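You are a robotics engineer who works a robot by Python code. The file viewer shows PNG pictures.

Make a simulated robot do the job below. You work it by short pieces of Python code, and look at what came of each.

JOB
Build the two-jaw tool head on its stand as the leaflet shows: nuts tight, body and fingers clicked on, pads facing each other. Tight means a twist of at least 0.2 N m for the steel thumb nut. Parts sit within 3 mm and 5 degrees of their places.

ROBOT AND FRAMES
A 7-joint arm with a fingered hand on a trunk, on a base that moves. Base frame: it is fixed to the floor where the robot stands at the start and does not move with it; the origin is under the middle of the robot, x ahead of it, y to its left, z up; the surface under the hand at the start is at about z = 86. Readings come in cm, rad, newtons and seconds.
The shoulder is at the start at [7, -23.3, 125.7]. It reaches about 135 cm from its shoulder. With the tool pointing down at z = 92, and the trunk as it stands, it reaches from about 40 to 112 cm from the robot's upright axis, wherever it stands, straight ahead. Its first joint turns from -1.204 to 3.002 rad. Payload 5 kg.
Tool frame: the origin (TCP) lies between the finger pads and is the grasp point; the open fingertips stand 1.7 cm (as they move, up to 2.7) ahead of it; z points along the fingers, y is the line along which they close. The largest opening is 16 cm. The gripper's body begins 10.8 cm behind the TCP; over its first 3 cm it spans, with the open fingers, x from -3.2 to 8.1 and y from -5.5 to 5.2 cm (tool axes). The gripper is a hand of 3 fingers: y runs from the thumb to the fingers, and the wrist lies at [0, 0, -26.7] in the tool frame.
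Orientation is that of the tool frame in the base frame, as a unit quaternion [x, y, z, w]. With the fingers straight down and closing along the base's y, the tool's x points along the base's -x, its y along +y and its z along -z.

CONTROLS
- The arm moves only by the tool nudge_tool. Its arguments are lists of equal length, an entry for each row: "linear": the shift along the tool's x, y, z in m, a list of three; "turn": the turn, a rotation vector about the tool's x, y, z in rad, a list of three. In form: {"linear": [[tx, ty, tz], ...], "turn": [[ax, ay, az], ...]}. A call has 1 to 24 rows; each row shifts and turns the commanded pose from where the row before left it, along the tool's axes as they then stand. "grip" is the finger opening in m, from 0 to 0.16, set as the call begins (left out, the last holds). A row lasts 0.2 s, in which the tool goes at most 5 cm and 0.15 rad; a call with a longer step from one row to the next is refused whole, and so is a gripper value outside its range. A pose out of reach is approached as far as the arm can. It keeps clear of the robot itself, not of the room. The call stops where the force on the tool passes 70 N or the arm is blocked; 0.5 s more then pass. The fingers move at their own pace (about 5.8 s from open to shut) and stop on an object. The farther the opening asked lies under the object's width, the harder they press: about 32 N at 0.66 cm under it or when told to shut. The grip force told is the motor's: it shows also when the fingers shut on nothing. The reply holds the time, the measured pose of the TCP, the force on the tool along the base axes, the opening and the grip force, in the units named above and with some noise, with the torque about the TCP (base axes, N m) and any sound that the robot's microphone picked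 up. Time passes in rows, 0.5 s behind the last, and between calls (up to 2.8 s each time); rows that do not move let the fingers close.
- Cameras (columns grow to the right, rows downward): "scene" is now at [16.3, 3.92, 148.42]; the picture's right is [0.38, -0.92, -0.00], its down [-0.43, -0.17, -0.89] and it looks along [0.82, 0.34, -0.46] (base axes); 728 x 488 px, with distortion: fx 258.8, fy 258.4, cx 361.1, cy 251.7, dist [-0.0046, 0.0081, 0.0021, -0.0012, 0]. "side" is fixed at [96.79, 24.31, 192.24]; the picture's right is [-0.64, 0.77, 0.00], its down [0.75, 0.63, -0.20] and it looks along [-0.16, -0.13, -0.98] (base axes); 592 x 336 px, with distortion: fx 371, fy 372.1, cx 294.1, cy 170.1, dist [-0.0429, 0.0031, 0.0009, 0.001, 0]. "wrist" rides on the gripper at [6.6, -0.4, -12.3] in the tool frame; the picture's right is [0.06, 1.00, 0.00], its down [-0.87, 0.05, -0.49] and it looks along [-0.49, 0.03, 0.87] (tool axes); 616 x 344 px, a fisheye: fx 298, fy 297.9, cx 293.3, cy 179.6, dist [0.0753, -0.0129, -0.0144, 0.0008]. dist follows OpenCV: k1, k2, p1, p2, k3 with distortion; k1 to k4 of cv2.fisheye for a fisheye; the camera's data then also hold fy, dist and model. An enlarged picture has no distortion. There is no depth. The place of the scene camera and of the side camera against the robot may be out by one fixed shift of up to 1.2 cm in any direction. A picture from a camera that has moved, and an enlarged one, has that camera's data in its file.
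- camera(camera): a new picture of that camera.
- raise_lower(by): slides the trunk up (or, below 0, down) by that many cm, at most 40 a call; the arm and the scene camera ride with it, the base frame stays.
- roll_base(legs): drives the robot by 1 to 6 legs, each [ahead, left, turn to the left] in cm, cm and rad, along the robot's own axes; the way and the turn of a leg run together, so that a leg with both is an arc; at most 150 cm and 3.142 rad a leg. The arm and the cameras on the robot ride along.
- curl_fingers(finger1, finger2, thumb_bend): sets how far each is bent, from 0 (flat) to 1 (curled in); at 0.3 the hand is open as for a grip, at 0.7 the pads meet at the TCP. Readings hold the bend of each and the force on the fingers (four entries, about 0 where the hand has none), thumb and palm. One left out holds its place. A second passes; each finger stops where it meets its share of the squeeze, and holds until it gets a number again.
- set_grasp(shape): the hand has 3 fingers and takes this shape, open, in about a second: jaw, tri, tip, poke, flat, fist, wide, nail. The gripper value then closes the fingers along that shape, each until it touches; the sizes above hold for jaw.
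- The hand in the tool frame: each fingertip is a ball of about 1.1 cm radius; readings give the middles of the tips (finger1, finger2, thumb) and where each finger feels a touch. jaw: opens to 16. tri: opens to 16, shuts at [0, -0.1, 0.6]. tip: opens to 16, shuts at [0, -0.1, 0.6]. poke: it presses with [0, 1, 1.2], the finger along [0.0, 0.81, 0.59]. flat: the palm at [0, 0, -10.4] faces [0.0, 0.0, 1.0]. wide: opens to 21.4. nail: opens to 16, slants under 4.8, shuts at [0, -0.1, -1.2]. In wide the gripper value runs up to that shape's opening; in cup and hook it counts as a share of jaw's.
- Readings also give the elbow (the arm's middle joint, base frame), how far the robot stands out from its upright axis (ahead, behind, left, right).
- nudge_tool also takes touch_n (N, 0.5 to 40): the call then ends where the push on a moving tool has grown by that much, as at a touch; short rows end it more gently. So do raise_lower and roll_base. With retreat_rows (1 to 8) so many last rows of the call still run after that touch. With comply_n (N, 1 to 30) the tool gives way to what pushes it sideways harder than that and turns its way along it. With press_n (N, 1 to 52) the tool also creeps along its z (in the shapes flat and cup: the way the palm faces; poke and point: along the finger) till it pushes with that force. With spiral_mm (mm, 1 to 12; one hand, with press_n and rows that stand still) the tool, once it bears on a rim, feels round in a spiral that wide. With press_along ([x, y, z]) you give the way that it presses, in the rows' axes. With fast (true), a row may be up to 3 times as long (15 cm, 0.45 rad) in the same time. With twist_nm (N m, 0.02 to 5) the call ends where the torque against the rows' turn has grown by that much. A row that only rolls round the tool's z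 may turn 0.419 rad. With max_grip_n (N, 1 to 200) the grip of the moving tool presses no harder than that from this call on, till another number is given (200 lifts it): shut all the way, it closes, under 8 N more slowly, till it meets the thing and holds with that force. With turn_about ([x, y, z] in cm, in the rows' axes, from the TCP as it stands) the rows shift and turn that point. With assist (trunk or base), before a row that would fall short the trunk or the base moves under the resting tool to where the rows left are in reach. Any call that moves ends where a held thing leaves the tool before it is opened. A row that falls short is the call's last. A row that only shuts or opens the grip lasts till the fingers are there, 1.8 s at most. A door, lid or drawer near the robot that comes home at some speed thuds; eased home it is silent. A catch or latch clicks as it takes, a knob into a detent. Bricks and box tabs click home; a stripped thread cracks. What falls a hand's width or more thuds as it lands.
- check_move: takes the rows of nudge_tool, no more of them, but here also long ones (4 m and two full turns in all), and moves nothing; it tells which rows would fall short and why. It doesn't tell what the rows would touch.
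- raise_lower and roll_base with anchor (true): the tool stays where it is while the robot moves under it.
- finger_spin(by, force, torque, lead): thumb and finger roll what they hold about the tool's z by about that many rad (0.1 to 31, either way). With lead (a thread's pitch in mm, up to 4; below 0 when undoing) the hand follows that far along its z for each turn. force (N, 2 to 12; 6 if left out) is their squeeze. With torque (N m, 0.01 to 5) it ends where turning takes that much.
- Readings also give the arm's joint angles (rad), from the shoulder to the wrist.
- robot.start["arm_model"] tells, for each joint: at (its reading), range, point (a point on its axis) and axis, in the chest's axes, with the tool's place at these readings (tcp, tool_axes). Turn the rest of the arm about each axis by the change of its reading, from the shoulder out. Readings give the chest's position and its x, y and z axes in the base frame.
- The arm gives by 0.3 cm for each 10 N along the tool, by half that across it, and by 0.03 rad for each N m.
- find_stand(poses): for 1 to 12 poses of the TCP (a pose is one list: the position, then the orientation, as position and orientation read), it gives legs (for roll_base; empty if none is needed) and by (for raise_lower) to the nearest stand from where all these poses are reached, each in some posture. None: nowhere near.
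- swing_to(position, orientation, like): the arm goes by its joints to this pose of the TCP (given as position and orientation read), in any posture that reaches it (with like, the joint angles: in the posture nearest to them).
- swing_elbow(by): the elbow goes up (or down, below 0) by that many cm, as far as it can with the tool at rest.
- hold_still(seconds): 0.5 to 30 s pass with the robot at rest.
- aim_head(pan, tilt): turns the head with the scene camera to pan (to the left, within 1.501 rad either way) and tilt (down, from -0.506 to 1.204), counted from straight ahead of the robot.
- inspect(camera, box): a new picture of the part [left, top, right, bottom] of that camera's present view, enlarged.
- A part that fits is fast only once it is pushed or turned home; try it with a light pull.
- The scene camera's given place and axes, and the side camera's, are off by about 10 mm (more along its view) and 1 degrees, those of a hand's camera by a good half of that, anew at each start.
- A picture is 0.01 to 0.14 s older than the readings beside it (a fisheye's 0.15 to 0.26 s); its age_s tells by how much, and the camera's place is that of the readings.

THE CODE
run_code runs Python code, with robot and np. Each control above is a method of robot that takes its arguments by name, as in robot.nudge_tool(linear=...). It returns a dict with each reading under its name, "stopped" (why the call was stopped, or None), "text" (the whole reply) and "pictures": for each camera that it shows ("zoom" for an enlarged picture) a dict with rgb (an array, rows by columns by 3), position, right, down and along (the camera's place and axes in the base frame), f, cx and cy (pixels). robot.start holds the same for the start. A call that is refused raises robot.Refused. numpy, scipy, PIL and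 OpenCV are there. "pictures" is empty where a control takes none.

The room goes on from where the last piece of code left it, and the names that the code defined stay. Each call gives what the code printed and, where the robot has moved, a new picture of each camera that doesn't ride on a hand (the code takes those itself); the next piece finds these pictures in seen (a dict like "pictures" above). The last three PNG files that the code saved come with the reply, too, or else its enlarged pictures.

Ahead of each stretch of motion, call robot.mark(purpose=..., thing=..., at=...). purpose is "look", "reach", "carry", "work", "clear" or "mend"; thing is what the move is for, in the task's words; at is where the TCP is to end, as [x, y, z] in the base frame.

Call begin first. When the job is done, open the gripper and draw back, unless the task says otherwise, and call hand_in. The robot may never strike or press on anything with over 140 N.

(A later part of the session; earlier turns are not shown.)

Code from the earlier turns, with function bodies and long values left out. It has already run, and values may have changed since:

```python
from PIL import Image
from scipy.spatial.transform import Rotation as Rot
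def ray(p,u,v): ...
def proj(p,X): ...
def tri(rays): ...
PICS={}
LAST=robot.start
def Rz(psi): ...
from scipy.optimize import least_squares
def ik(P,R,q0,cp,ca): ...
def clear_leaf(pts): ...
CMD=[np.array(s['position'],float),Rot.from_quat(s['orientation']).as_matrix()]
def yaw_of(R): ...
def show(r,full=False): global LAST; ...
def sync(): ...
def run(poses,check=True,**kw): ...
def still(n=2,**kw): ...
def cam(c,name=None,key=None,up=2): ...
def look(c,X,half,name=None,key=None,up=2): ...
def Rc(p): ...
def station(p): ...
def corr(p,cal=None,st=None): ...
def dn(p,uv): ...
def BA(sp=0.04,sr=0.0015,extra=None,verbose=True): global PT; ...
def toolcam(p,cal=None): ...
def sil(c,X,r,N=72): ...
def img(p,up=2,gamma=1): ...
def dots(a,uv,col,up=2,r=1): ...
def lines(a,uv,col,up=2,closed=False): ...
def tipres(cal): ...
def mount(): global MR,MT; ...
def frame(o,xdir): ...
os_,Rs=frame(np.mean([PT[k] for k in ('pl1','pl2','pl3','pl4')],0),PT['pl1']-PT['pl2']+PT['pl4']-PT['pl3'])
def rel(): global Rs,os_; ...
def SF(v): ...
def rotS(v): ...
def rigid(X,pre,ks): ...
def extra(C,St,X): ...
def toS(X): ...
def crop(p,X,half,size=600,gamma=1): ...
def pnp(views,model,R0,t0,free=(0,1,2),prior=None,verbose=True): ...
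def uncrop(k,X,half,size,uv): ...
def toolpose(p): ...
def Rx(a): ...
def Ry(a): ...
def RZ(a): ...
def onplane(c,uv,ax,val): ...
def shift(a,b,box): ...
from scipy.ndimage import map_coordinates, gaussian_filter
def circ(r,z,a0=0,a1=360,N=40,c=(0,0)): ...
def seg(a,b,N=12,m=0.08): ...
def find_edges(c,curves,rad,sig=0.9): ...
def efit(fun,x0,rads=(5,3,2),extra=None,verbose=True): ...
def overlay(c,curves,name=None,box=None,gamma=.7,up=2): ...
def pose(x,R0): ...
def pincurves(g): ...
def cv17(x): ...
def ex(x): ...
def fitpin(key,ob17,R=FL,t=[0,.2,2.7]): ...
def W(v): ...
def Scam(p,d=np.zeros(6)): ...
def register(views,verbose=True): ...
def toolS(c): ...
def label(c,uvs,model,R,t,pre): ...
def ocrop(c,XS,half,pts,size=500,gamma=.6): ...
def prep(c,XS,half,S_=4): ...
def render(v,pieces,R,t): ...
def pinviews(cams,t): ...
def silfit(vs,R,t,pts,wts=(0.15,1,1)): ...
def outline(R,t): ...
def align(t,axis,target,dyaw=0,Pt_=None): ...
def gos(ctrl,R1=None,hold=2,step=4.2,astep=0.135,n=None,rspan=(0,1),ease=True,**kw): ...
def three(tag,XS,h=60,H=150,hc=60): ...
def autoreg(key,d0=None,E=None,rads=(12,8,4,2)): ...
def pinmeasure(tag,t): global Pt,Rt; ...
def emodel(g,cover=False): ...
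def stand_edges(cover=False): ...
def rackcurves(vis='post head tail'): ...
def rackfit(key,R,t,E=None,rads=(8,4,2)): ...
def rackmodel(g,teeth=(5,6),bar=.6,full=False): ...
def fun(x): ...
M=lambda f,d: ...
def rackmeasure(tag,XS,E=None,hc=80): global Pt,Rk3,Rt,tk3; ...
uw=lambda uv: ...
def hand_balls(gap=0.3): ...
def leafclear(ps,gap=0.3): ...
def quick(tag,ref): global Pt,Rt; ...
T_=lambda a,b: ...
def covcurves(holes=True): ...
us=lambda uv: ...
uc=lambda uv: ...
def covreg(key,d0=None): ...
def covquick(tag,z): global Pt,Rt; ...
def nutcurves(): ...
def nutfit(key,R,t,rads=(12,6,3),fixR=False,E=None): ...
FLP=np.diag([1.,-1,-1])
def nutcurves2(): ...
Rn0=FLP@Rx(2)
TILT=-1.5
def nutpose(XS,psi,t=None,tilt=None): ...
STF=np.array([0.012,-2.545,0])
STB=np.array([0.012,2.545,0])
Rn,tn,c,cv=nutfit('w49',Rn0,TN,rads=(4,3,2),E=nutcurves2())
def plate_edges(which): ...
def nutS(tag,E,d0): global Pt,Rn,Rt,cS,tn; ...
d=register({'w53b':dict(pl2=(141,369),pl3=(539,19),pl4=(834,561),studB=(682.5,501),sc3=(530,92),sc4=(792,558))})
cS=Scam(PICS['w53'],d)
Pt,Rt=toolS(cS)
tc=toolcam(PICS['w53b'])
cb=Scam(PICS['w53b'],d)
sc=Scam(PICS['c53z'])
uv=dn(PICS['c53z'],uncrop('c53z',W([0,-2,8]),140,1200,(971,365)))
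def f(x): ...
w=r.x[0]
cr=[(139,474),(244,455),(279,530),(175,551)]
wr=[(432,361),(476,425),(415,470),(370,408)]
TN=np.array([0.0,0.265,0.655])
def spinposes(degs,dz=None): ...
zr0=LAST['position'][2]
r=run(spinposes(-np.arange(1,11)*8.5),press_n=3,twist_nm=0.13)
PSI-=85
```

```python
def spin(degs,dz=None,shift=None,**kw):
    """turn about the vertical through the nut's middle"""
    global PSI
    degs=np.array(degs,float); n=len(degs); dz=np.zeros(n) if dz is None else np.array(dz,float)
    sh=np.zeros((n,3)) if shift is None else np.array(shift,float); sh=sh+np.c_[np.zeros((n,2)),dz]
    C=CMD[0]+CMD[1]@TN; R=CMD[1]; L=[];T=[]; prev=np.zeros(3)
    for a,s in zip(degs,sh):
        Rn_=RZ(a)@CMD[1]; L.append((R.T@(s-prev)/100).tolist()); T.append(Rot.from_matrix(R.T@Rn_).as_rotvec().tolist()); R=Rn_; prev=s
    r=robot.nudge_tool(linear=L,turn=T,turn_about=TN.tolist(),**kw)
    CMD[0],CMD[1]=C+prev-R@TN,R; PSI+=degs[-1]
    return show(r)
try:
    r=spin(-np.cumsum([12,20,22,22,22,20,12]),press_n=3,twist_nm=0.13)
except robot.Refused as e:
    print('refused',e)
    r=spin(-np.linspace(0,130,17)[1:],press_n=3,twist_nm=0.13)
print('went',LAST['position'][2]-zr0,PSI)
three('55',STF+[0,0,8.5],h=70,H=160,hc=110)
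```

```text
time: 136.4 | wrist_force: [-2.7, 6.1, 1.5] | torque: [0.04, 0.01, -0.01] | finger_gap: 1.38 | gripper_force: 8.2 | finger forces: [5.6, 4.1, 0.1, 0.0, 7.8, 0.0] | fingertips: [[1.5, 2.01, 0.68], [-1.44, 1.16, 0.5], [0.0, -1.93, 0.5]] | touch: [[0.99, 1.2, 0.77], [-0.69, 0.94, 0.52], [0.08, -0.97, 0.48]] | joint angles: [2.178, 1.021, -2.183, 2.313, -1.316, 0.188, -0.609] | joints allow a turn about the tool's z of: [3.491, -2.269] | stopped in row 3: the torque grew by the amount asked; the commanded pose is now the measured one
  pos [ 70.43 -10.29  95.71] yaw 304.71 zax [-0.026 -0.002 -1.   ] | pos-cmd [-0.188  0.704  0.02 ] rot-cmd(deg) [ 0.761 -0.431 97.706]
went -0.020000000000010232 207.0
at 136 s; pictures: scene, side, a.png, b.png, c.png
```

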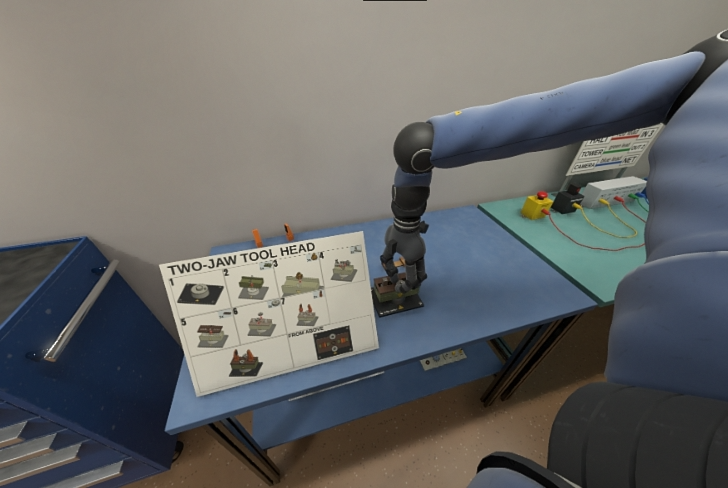

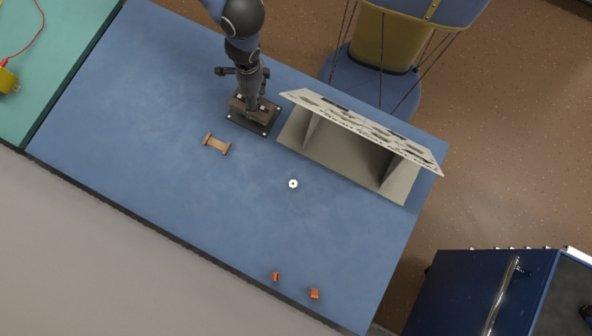

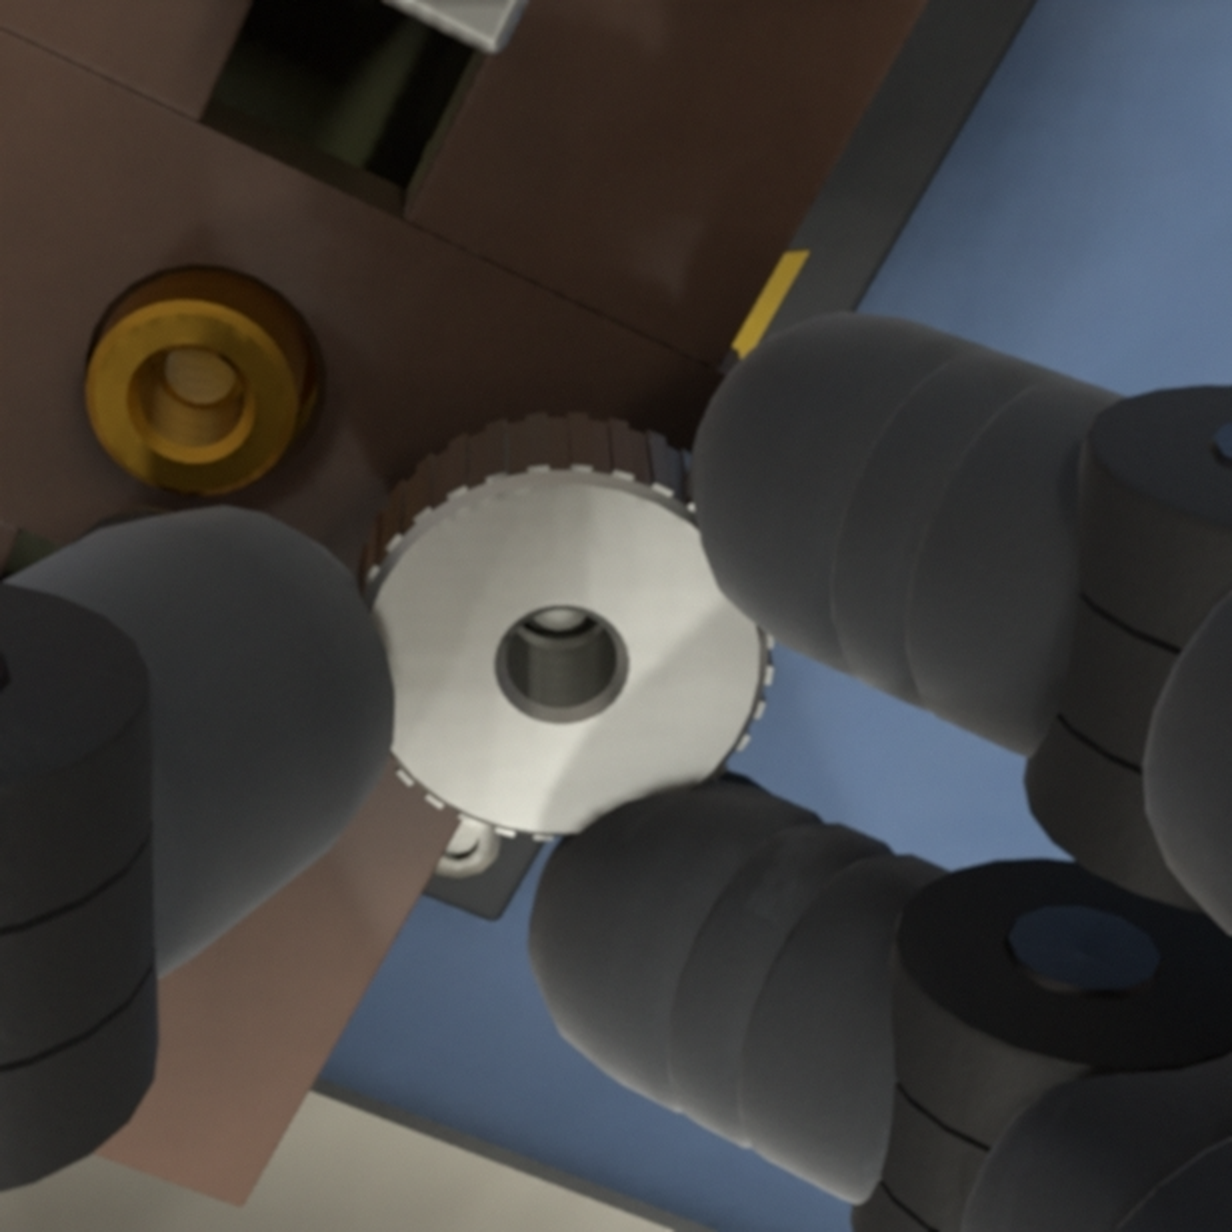

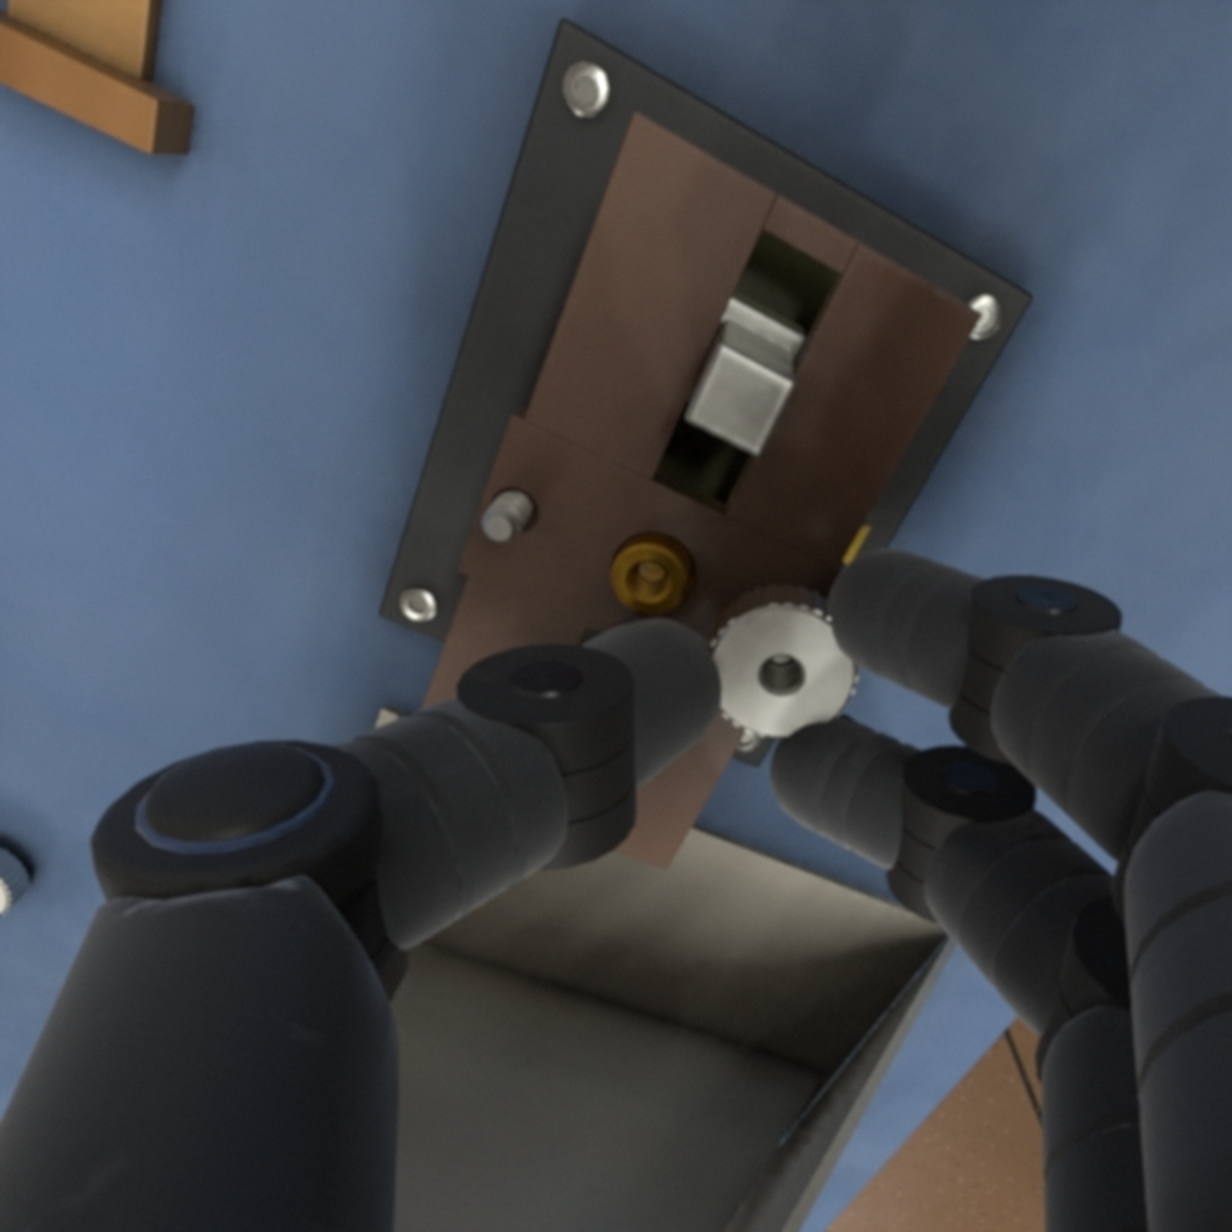

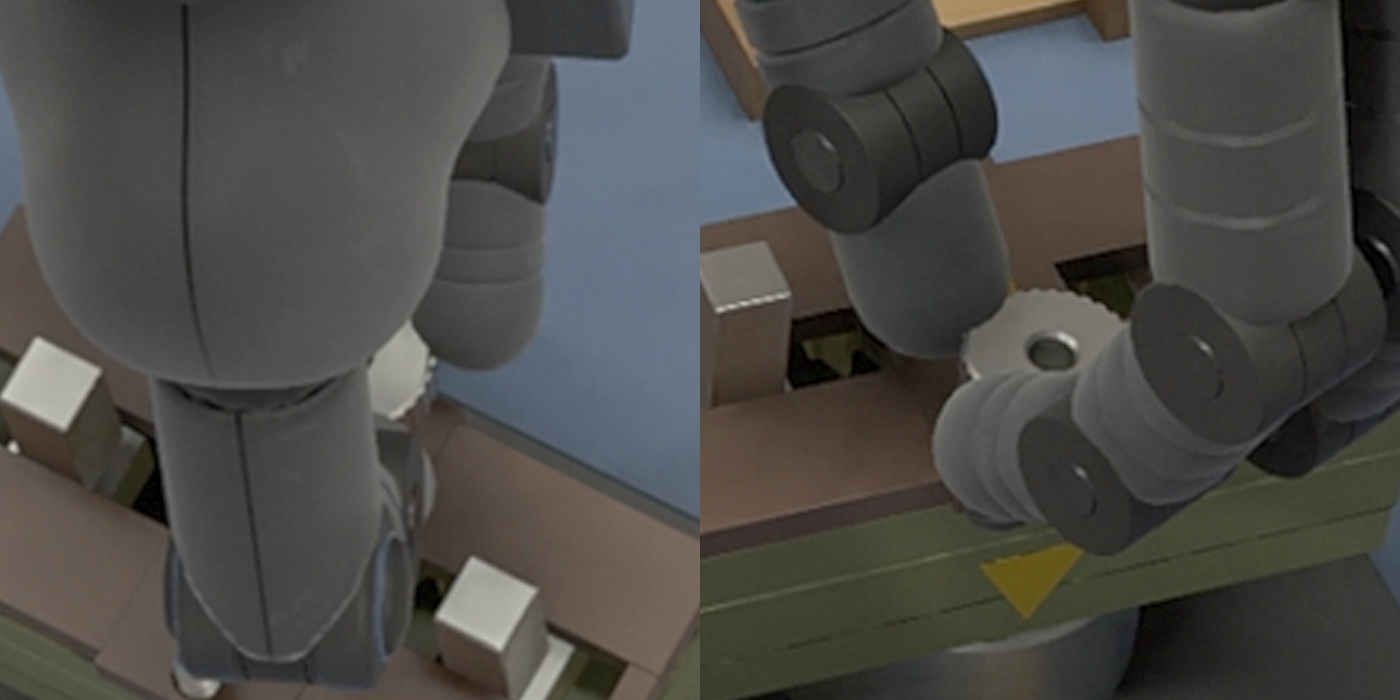

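```python
sync(); PSI=yaw_of(CMD[1])
d=register({'w55b':dict(pl1=(1033,297),pl4=(563,17),pl3=(378,613),pl2=(760,768),studB=(499,527),sc4=(587,90),sc3=(418,606))})
cS=Scam(PICS['w55'],d); cb=Scam(PICS['w55b'],d); Pt,Rt=toolS(cS); print('Pt',Pt)
Rn,tn,c,cv=nutfit('w55',Rn0,np.array([0.27,0.25,0.66]),rads=(6,3,2),E=[circ(1.19,0,-35,55,30),circ(1.19,0,122,175,26),circ(1.19,0,246,270,8),circ(0.398,0,0,360,30)]); print('top',Pt+Rt@tn)
print('post R',[onplane(cb,u,2,8.48)[:2] for u in ((721,346),(794,382),(756,456),(684,418))])
d54=register({'w54b':dict(pl3=(243,384),studB=(529,403),sc4=(776,59),sc3=(295,402))}); c54=Scam(PICS['w54'],d54)
X0=W(STF+[0,0,8.5])
def rr(k,uv,half=110): return ray(Scam(PICS[k]),*dn(PICS[k],uncrop(k,X0,half,700,uv)))
print('hub',tri([ray(cS,*dn(cS,(193,398))),ray(c54,*dn(c54,(324,247))),rr('s54',(274,530))]))
def zat(r_,xy):
    o,d_=r_; s=((np.array(xy)-o[:2])@d_[:2])/(d_[:2]@d_[:2]); return o+d_*s
print('hub far rim by scene',zat(rr('c54',(1000-700-28,263)),[0.012+0.2,0.6]))
print('nut by scene',zat(rr('c54',(351,350)),STF[:2]),zat(rr('c55',(352,350)),STF[:2]))
print('nut by wrist',zat(ray(cS,*dn(cS,(562,664))),STF[:2]),'hub by wrist',zat(ray(cS,*dn(cS,(193,398))),[0.012,0]),'pin top',zat(ray(cS,*dn(cS,(201,373))),[0.012,0]),'hub by side',zat(rr('s54',(274,530)),[0.012,0]),'studB by side',zat(rr('s54',(190,656)),STB[:2]))
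```

```text
reg ['w55b'] [-0.005  0.078 -0.12 ] [ 0.057 -0.006  0.06 ] rms 0.51
Pt [-0.433 -2.445  8.93 ]
   efit med 0.23 inl 91/94
w55 nut top [0.345 0.224 0.599] axis [-0.02   0.024 -1.   ]
top [-0.029 -2.532  8.332]
post R [array([4.236, 0.533]), array([ 4.261, -0.572]), array([ 3.101, -0.545]), array([3.131, 0.602])]
   reg ['w54b'] [ 0.011  0.124 -0.104] [ 0.048 -0.014  0.26 ] rms 0.63
hub (array([0.033, 0.037, 7.07 ]), [np.float64(0.022304828466910256), np.float64(0.030635822732282287), np.float64(0.0293785398805862)])
hub far rim by scene [0.232 0.59  7.117]
nut by scene [ 0.031 -2.555  8.494] [ 0.043 -2.562  8.497]
nut by wrist [-0.001 -2.52   8.378] hub by wrist [0.01  0.015 6.977] pin top [0.011 0.008 6.557] hub by side [0.061 0.047 7.015] studB by side [0.039 2.573 7.601]
at 136 s; pictures: none, as the robot has not moved
```

```python
def ease_degs(total,mx=23.0):
    n=int(np.ceil(abs(total)/mx+1.3)); w=np.ones(n); w[0]=w[-1]=0.5; w[1]=w[-2]=0.85
    return np.cumsum(w)/w.sum()*total
def nutoff(tag,st,z=8.3,E=None,show_=True):
    """nut's middle against the tool, from the wrist picture"""
    p=look('wrist',np.array(LAST['position'])+CMD[1]@[0,0.25,0.9],70,None,'w'+tag); Pw,Rw=toolpose(p)
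    t0=Rw.T@(W(st+[0,0,z])-Pw); R0=FLP@Rx(-TILT); a=Rw.T@[0,0,1.]; w=np.cross(R0[:,2],a); R0=Rot.from_rotvec(w).as_matrix()@R0
    R_,t_,c,cv=nutfit('w'+tag,R0,t0,rads=(14,8,4,2),fixR=True,E=E or [circ(1.19,0,-15,50,30),circ(1.19,0,135,195,26),circ(0.398,0,0,360,40)])
    if show_: overlay(c,cv,'a.png')
    e=Rw@(t_-TN); print('   nut against grip point (S axes)',Rs.T@e,'nut top z(reading)',LAST['position'][2]+(Rw@t_)[2]); return e
ZC=95.92
# true up the tilt that the stop left, on the way
Rfix=Rz(PSI)@Rx(TILT); sh=CMD[1]@np.array([0.28,-0.03,0]); sh[2]=0
r=run([(CMD[0]+sh*0.0,CMD[1]),(CMD[0]+sh*0.3,CMD[1]),(CMD[0]+sh*0.7,Rfix),(CMD[0]+sh+[0,0,0.1],Rfix)],grip=2.3)
```

```text
Traceback (most recent call last):
  File "code100", line 15, in <module>
    r=run([(CMD[0]+sh*0.0,CMD[1]),(CMD[0]+sh*0.3,CMD[1]),(CMD[0]+sh*0.7,Rfix),(CMD[0]+sh+[0,0,0.1],Rfix)],grip=2.3)
  File "code10", line 38, in run
    r=robot.nudge_tool(linear=L,turn=T,**kw)
Refused: 2.3 is not a number from 0 to 0.16
at 136 s; pictures: scene, side
```

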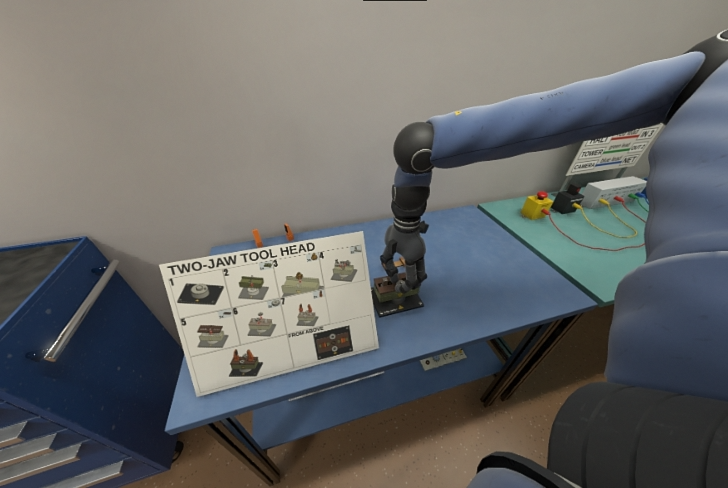

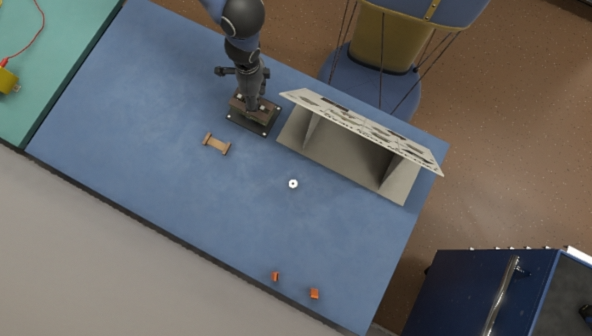

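```python
P0=CMD[0].copy(); up=96.4-P0[2]
r=run([(P0+[0,0,0.03],CMD[1]),(P0+[0,0,0.06],CMD[1]),(P0+[0,0,0.1],CMD[1]),(P0+sh*0.4+[0,0,0.3],Rfix),(P0+sh+[0,0,up],Rfix)],grip=0.023)
dg=ease_degs(422-PSI); n=len(dg); dg=np.r_[dg,[dg[-1]]*2]; dz=np.r_[np.zeros(n-1),[-0.2,ZC-96.4,ZC-96.4]]
r=spin(dg,dz)
e=nutoff('56',STF)
```

```text
time: 138.9 | wrist_force: [-1.0, 0.1, -0.7] | torque: [0.04, 0.0, 0.01] | finger_gap: 2.23 | gripper_force: 0.1 | finger forces: [0.0, 0.0, 0.1, 0.0, 0.0, 0.1] | fingertips: [[1.5, 2.33, 0.74], [-1.46, 1.69, 0.58], [0.07, -2.32, 0.38]] | joint angles: [2.189, 1.019, -2.178, 2.314, -1.332, 0.194, -0.607] | joints allow a turn about the tool's z of: [3.491, -2.269]
  pos [ 70.61 -10.62  96.32] yaw 304.72 zax [-0.016 -0.014 -1.   ] | pos-cmd [-0.004 -0.117 -0.08 ] rot-cmd(deg) [ 0.052 -0.295  0.01 ]
Traceback (most recent call last):
  File "code101", line 5, in <module>
    r=spin(dg,dz)
  File "code98", line 10, in spin
    r=robot.nudge_tool(linear=L,turn=T,turn_about=TN.tolist(),**kw)
Refused: row 7 steps farther than a row can; nothing moved
at 139 s; pictures: scene, side
```

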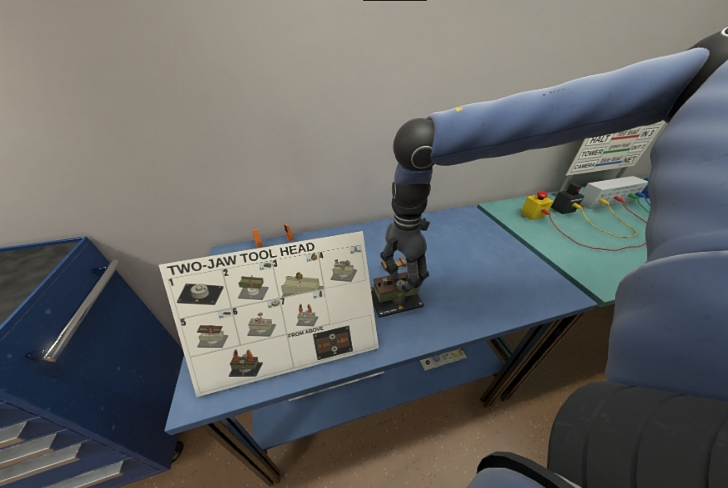

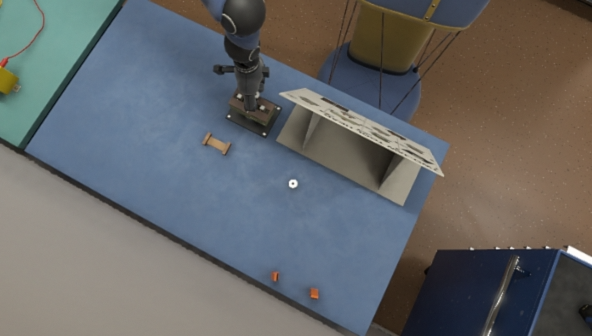

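```python
def ease_degs(total,mx=23.0):
    s=np.sign(total); a=abs(total)-16; n=max(1,int(np.ceil(a/mx+0.5))); w=np.ones(n)
    if n>2: w[0]=w[-1]=0.75
    return s*np.cumsum(np.r_[8,w/w.sum()*a,8])
e=nutoff('56a',STF,show_=False)
dg=ease_degs(422-PSI); n=len(dg); dg=np.r_[dg,[dg[-1]]*3]; dz=np.r_[np.zeros(n-1),[-0.1,-0.25,-0.25,-0.25]]
r=spin(dg,dz)
e=nutoff('56',STF)
```

```text
efit med 0.60 inl 59/98
w56a nut top [0.44  0.15  0.404] axis [ 0.003  0.022 -1.   ]
   nut against grip point (S axes) [0.358 0.282 0.25 ] nut top z(reading) 95.9208275668465
time: 141.1 | wrist_force: [0.6, -0.3, 0.6] | mean force: [0.04, 0.18, 0.14] | torque: [0.0, -0.03, -0.01] | finger_gap: 2.18 | gripper_force: 0.1 | finger forces: [0.0, 0.0, 0.0, 0.1, 0.1, 0.0] | fingertips: [[1.55, 2.22, 0.65], [-1.56, 2.1, 0.57], [0.01, -2.42, 0.44]] | joint angles: [2.218, 1.011, -2.218, 2.351, -1.307, 0.145, -2.618] | joints allow a turn about the tool's z of: [5.585, -0.349]
  pos [ 70.3  -10.59  96.09] yaw 62.00 zax [ 0.03  -0.019 -0.999] | pos-cmd [ 0.167 -0.059 -0.06 ] rot-cmd(deg) [-0.395 -0.406  0.004]
   efit med 0.59 inl 60/98
w56 nut top [0.352 0.088 0.526] axis [-0.003  0.035 -0.999]
   nut against grip point (S axes) [-0.386  0.088  0.121] nut top z(reading) 95.56600863804304
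at 141 s; pictures: scene, side, a.png
```

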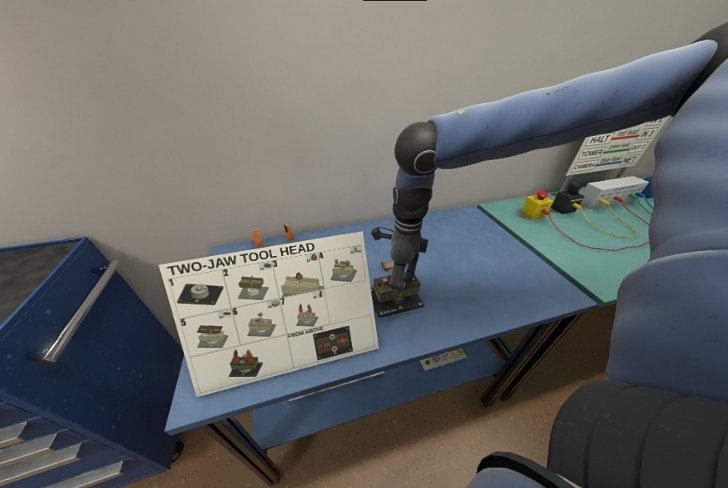

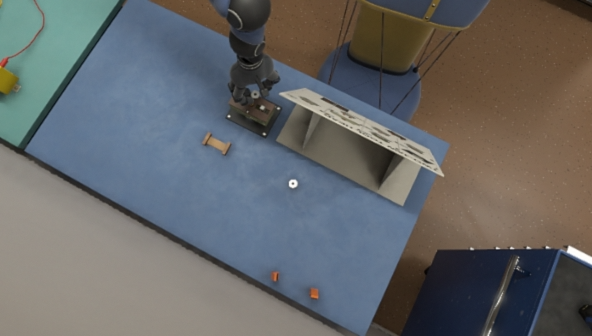

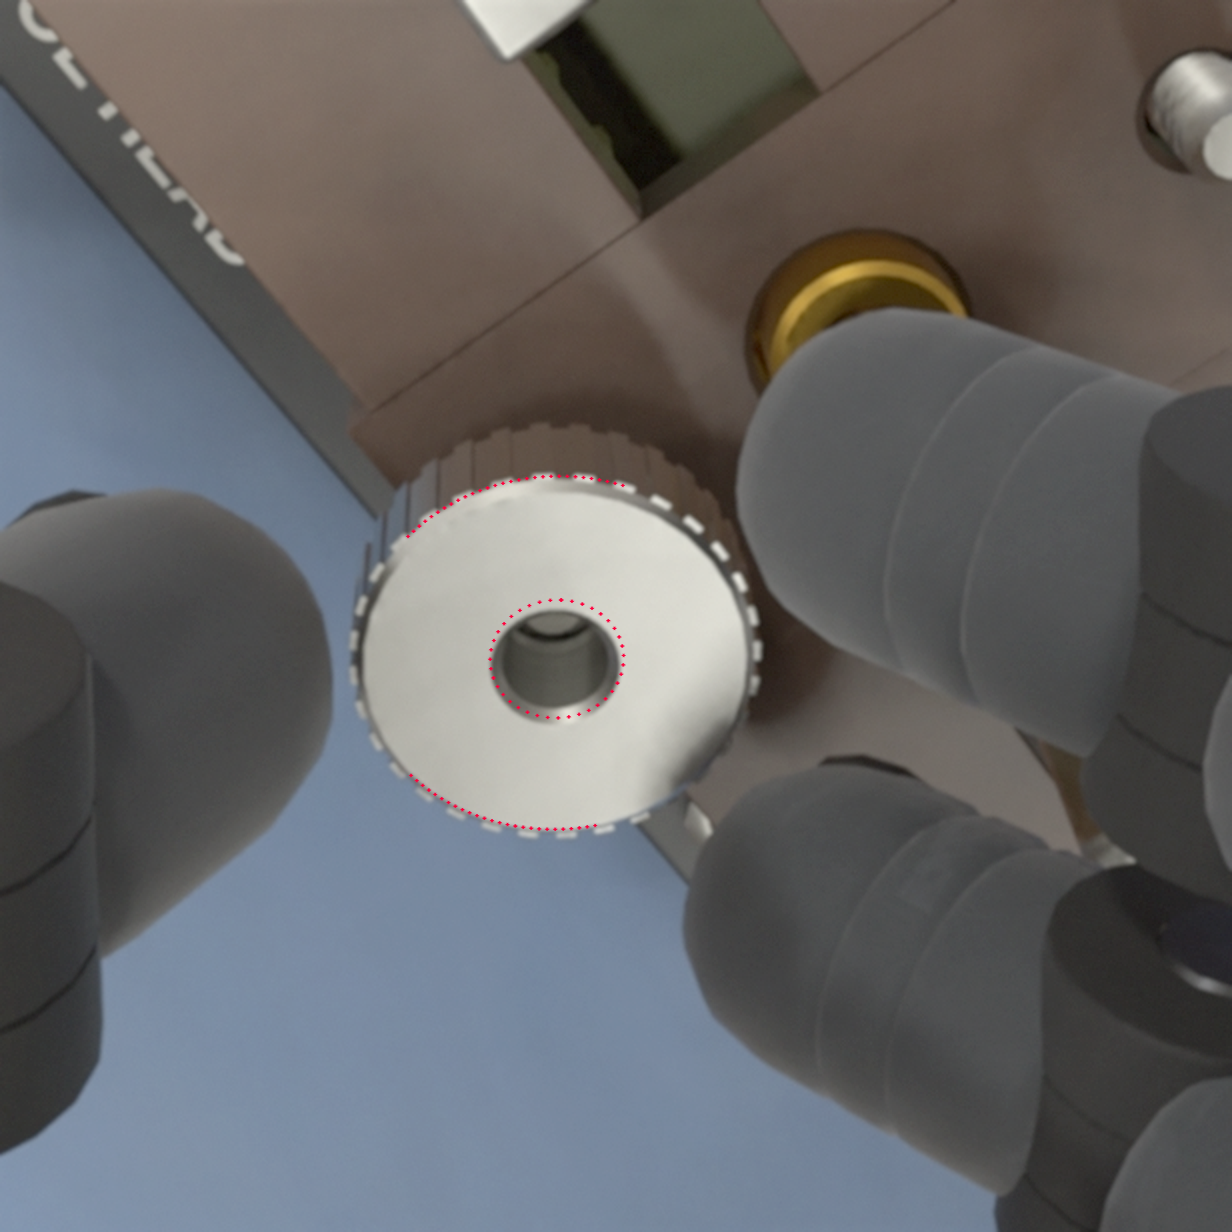

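```python
ZN=95.05   # nut top, in terms of the TCP reading
def nutoff(tag,st,show_=True,new=True,zread=None):
    p=look('wrist',np.array(LAST['position'])+CMD[1]@[0,0.25,0.9],70,None,'w'+tag) if new else PICS['w'+tag]
    Pw,Rw=toolpose(p); c=toolcam(p); up_=Rw.T@[0,0,1.]; h=p['tcp'][2]-ZN
    t0=Rw.T@np.r_[(W(st)-Pw)[:2],-h]; u0=proj(c,t0)[0]
    g=gaussian_filter(np.asarray(p['rgb']).astype(float).mean(2),1.0); best=None
    def ring(t,r): return proj(c,t+circ(r,0,0,360,48)@Rw)
    a=ring(t0,0.29)-u0; b=ring(t0,0.46)-u0; b2=ring(t0,0.8)-u0; a2=ring(t0,0.37)-u0
    for du in range(-45,46):
        for dv in range(-45,46):
            f=lambda q:map_coordinates(g,[(q[:,1]+u0[1]+dv),(q[:,0]+u0[0]+du)],order=1).mean()
            s=f(b)+0.5*f(b2)-f(a)-0.5*f(a2)
            if best is None or s>best[0]: best=(s,du,dv)
    o,dd=ray(c,*(u0+best[1:])); t1=o+dd*((-h-o@up_)/(dd@up_))
    cv=lambda x:[t1+(circ(0.398,0,0,360,48)+[x[0],x[1],0])@Rw]
    x=efit(lambda x:[(c,cv(x))],[0,0],rads=(3,2),verbose=False); t_=t1+Rw.T@[x[0],x[1],0]
    if show_: overlay(c,cv(x),'a.png')
    e=Rw@(t_-TN); print('   nut in tool',t_,'against grip point (S axes)',Rs.T@e); return e
nutoff('53',STF,new=False); nutoff('54',STF,new=False); nutoff('55',STF,new=False); nutoff('56a',STF,new=False)
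e=nutoff('56',STF,new=False)
CMD[1]=Rot.from_rotvec(np.radians([-0.25,-0.4,0])).as_matrix()@CMD[1]
P=np.r_[CMD[0][:2]+e[:2],ZC]
r=gos([P],Rz(PSI)@Rx(TILT),hold=4,step=0.2,ease=False,grip=0.012,max_grip_n=10)
e=nutoff('57',STF)
```

```text
nut in tool [-0.023  0.266  0.687] against grip point (S axes) [ 0.019 -0.014 -0.032]
   nut in tool [0.053 0.254 0.578] against grip point (S axes) [0.02  0.05  0.077]
   nut in tool [0.311 0.226 0.662] against grip point (S axes) [ 0.272  0.156 -0.011]
   nut in tool [-0.032  0.175  1.274] against grip point (S axes) [-0.058  0.058 -0.621]
   nut in tool [0.022 0.095 1.044] against grip point (S axes) [-0.117 -0.107 -0.395]
time: 142.4 | wrist_force: [0.1, -0.5, 0.0] | mean force: [0.33, -0.21, 0.85] | torque: [0.0, -0.04, 0.03] | finger_gap: 1.69 | gripper_force: 9.7 | finger forces: [3.2, 3.8, 0.1, 0.0, 6.4, 0.0] | fingertips: [[1.49, 1.7, 0.61], [-1.57, 1.63, 0.56], [0.0, -1.73, 0.36]] | touch: [[0.98, 1.07, 0.75], [-1.04, 1.17, 0.89], [-0.08, -0.9, 0.77]] | joint angles: [2.211, 1.009, -2.217, 2.347, -1.304, 0.15, -2.618] | joints allow a turn about the tool's z of: [5.585, -0.349]
  pos [ 70.15 -10.53  95.83] yaw 61.75 zax [ 0.019 -0.016 -1.   ] | pos-cmd [ 0.145 -0.091 -0.09 ] rot-cmd(deg) [-0.236  0.221 -0.254]
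   nut in tool [0.003 0.276 0.787] against grip point (S axes) [ 0.008  0.012 -0.132]
at 142 s; pictures: scene, side, a.png
```

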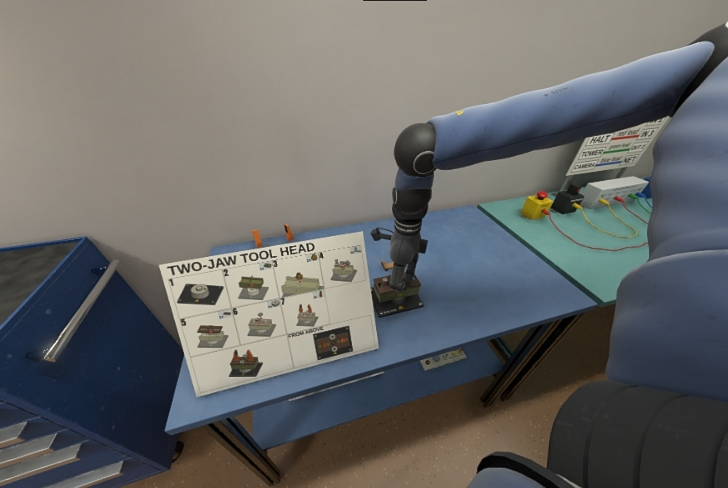

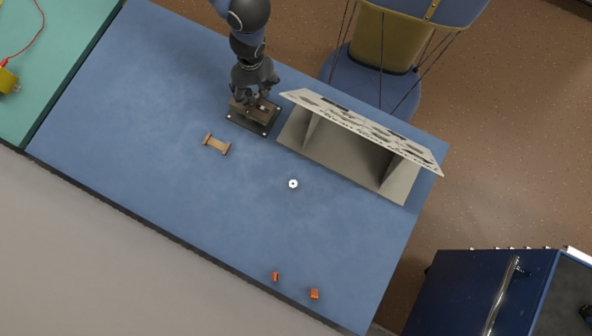

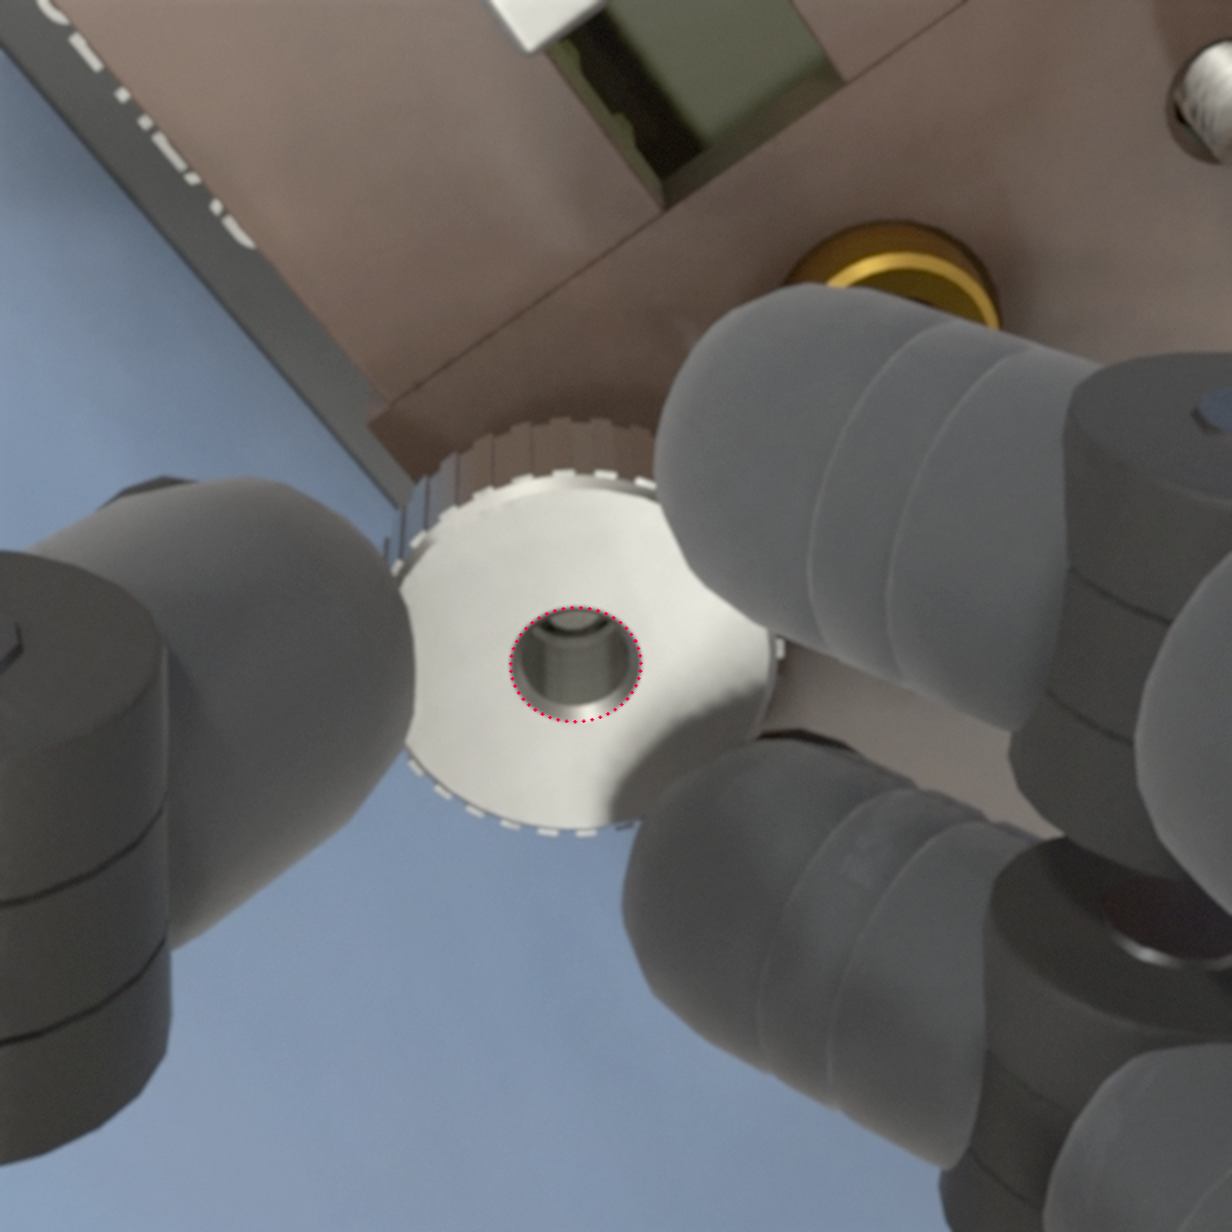

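```python
def spin(degs,dz=None,shift=None,**kw):
    """turn about the vertical through the nut's middle"""
    global PSI
    degs=np.array(degs,float); n=len(degs); dz=np.zeros(n) if dz is None else np.array(dz,float)
    sh=np.zeros((n,3)) if shift is None else np.array(shift,float); sh=sh+np.c_[np.zeros((n,2)),dz]
    C=CMD[0]+CMD[1]@TN; R=CMD[1]; L=[];T=[]; prev=np.zeros(3)
    for a,s in zip(degs,sh):
        Rn_=RZ(a)@CMD[1]; L.append((R.T@(s-prev)/100).tolist()); T.append(Rot.from_matrix(R.T@Rn_).as_rotvec().tolist()); R=Rn_; prev=s
    r=robot.nudge_tool(linear=L,turn=T,turn_about=TN.tolist(),**kw)
    CMD[0],CMD[1]=C+prev-R@TN,R; PSI+=degs[-1]; show(r)
    if r['stopped']:
        sync(); y=yaw_of(CMD[1]); PSI=y+360 if y<90 else y
    return r
dg=ease_degs(132-PSI,20); dg=np.r_[dg,dg[-1]]
r=spin(dg,np.full(len(dg),0.12),twist_nm=0.13)
e=nutoff('58',STF)
def two(tag,XS,hc=110,name='c.png'):
    look('side',W([0,0,6]),49,None,'s%s'%tag);look('scene',W([0,0,6]),60,None,'c%s'%tag)
    Image.fromarray(np.hstack([crop(PICS[k+tag],W(XS),hc,700,.7) for k in 'sc'])).save(name)
two('58',STF+[0,0,8.5])
```

```text
time: 146.2 | wrist_force: [1.2, -1.8, 3.6] | torque: [-0.05, -0.04, 0.01] | finger_gap: 1.44 | gripper_force: 5.0 | finger forces: [1.7, 2.2, 0.0, 0.0, 3.0, 0.0] | fingertips: [[1.52, 1.44, 0.49], [-1.51, 1.61, 0.57], [0.0, -1.73, 0.36]] | touch: [[0.87, 1.01, 1.08], [-0.9, 1.07, 1.09], [-0.1, -0.99, 1.06]] | joint angles: [2.147, 1.068, -2.114, 2.346, -1.354, 0.154, 2.416] | joints allow a turn about the tool's z of: [0.524, -5.411]
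  pos [ 70.1  -10.79  96.2 ] yaw 131.84 zax [ 0.014  0.016 -1.   ] | pos-cmd [ 0.056 -0.03   0.16 ] rot-cmd(deg) [-0.095  0.336 -0.156]
   nut in tool [-0.045  0.19   1.154] against grip point (S axes) [ 0.071 -0.035 -0.5  ]
at 146 s; pictures: scene, side, a.png, c.png
```

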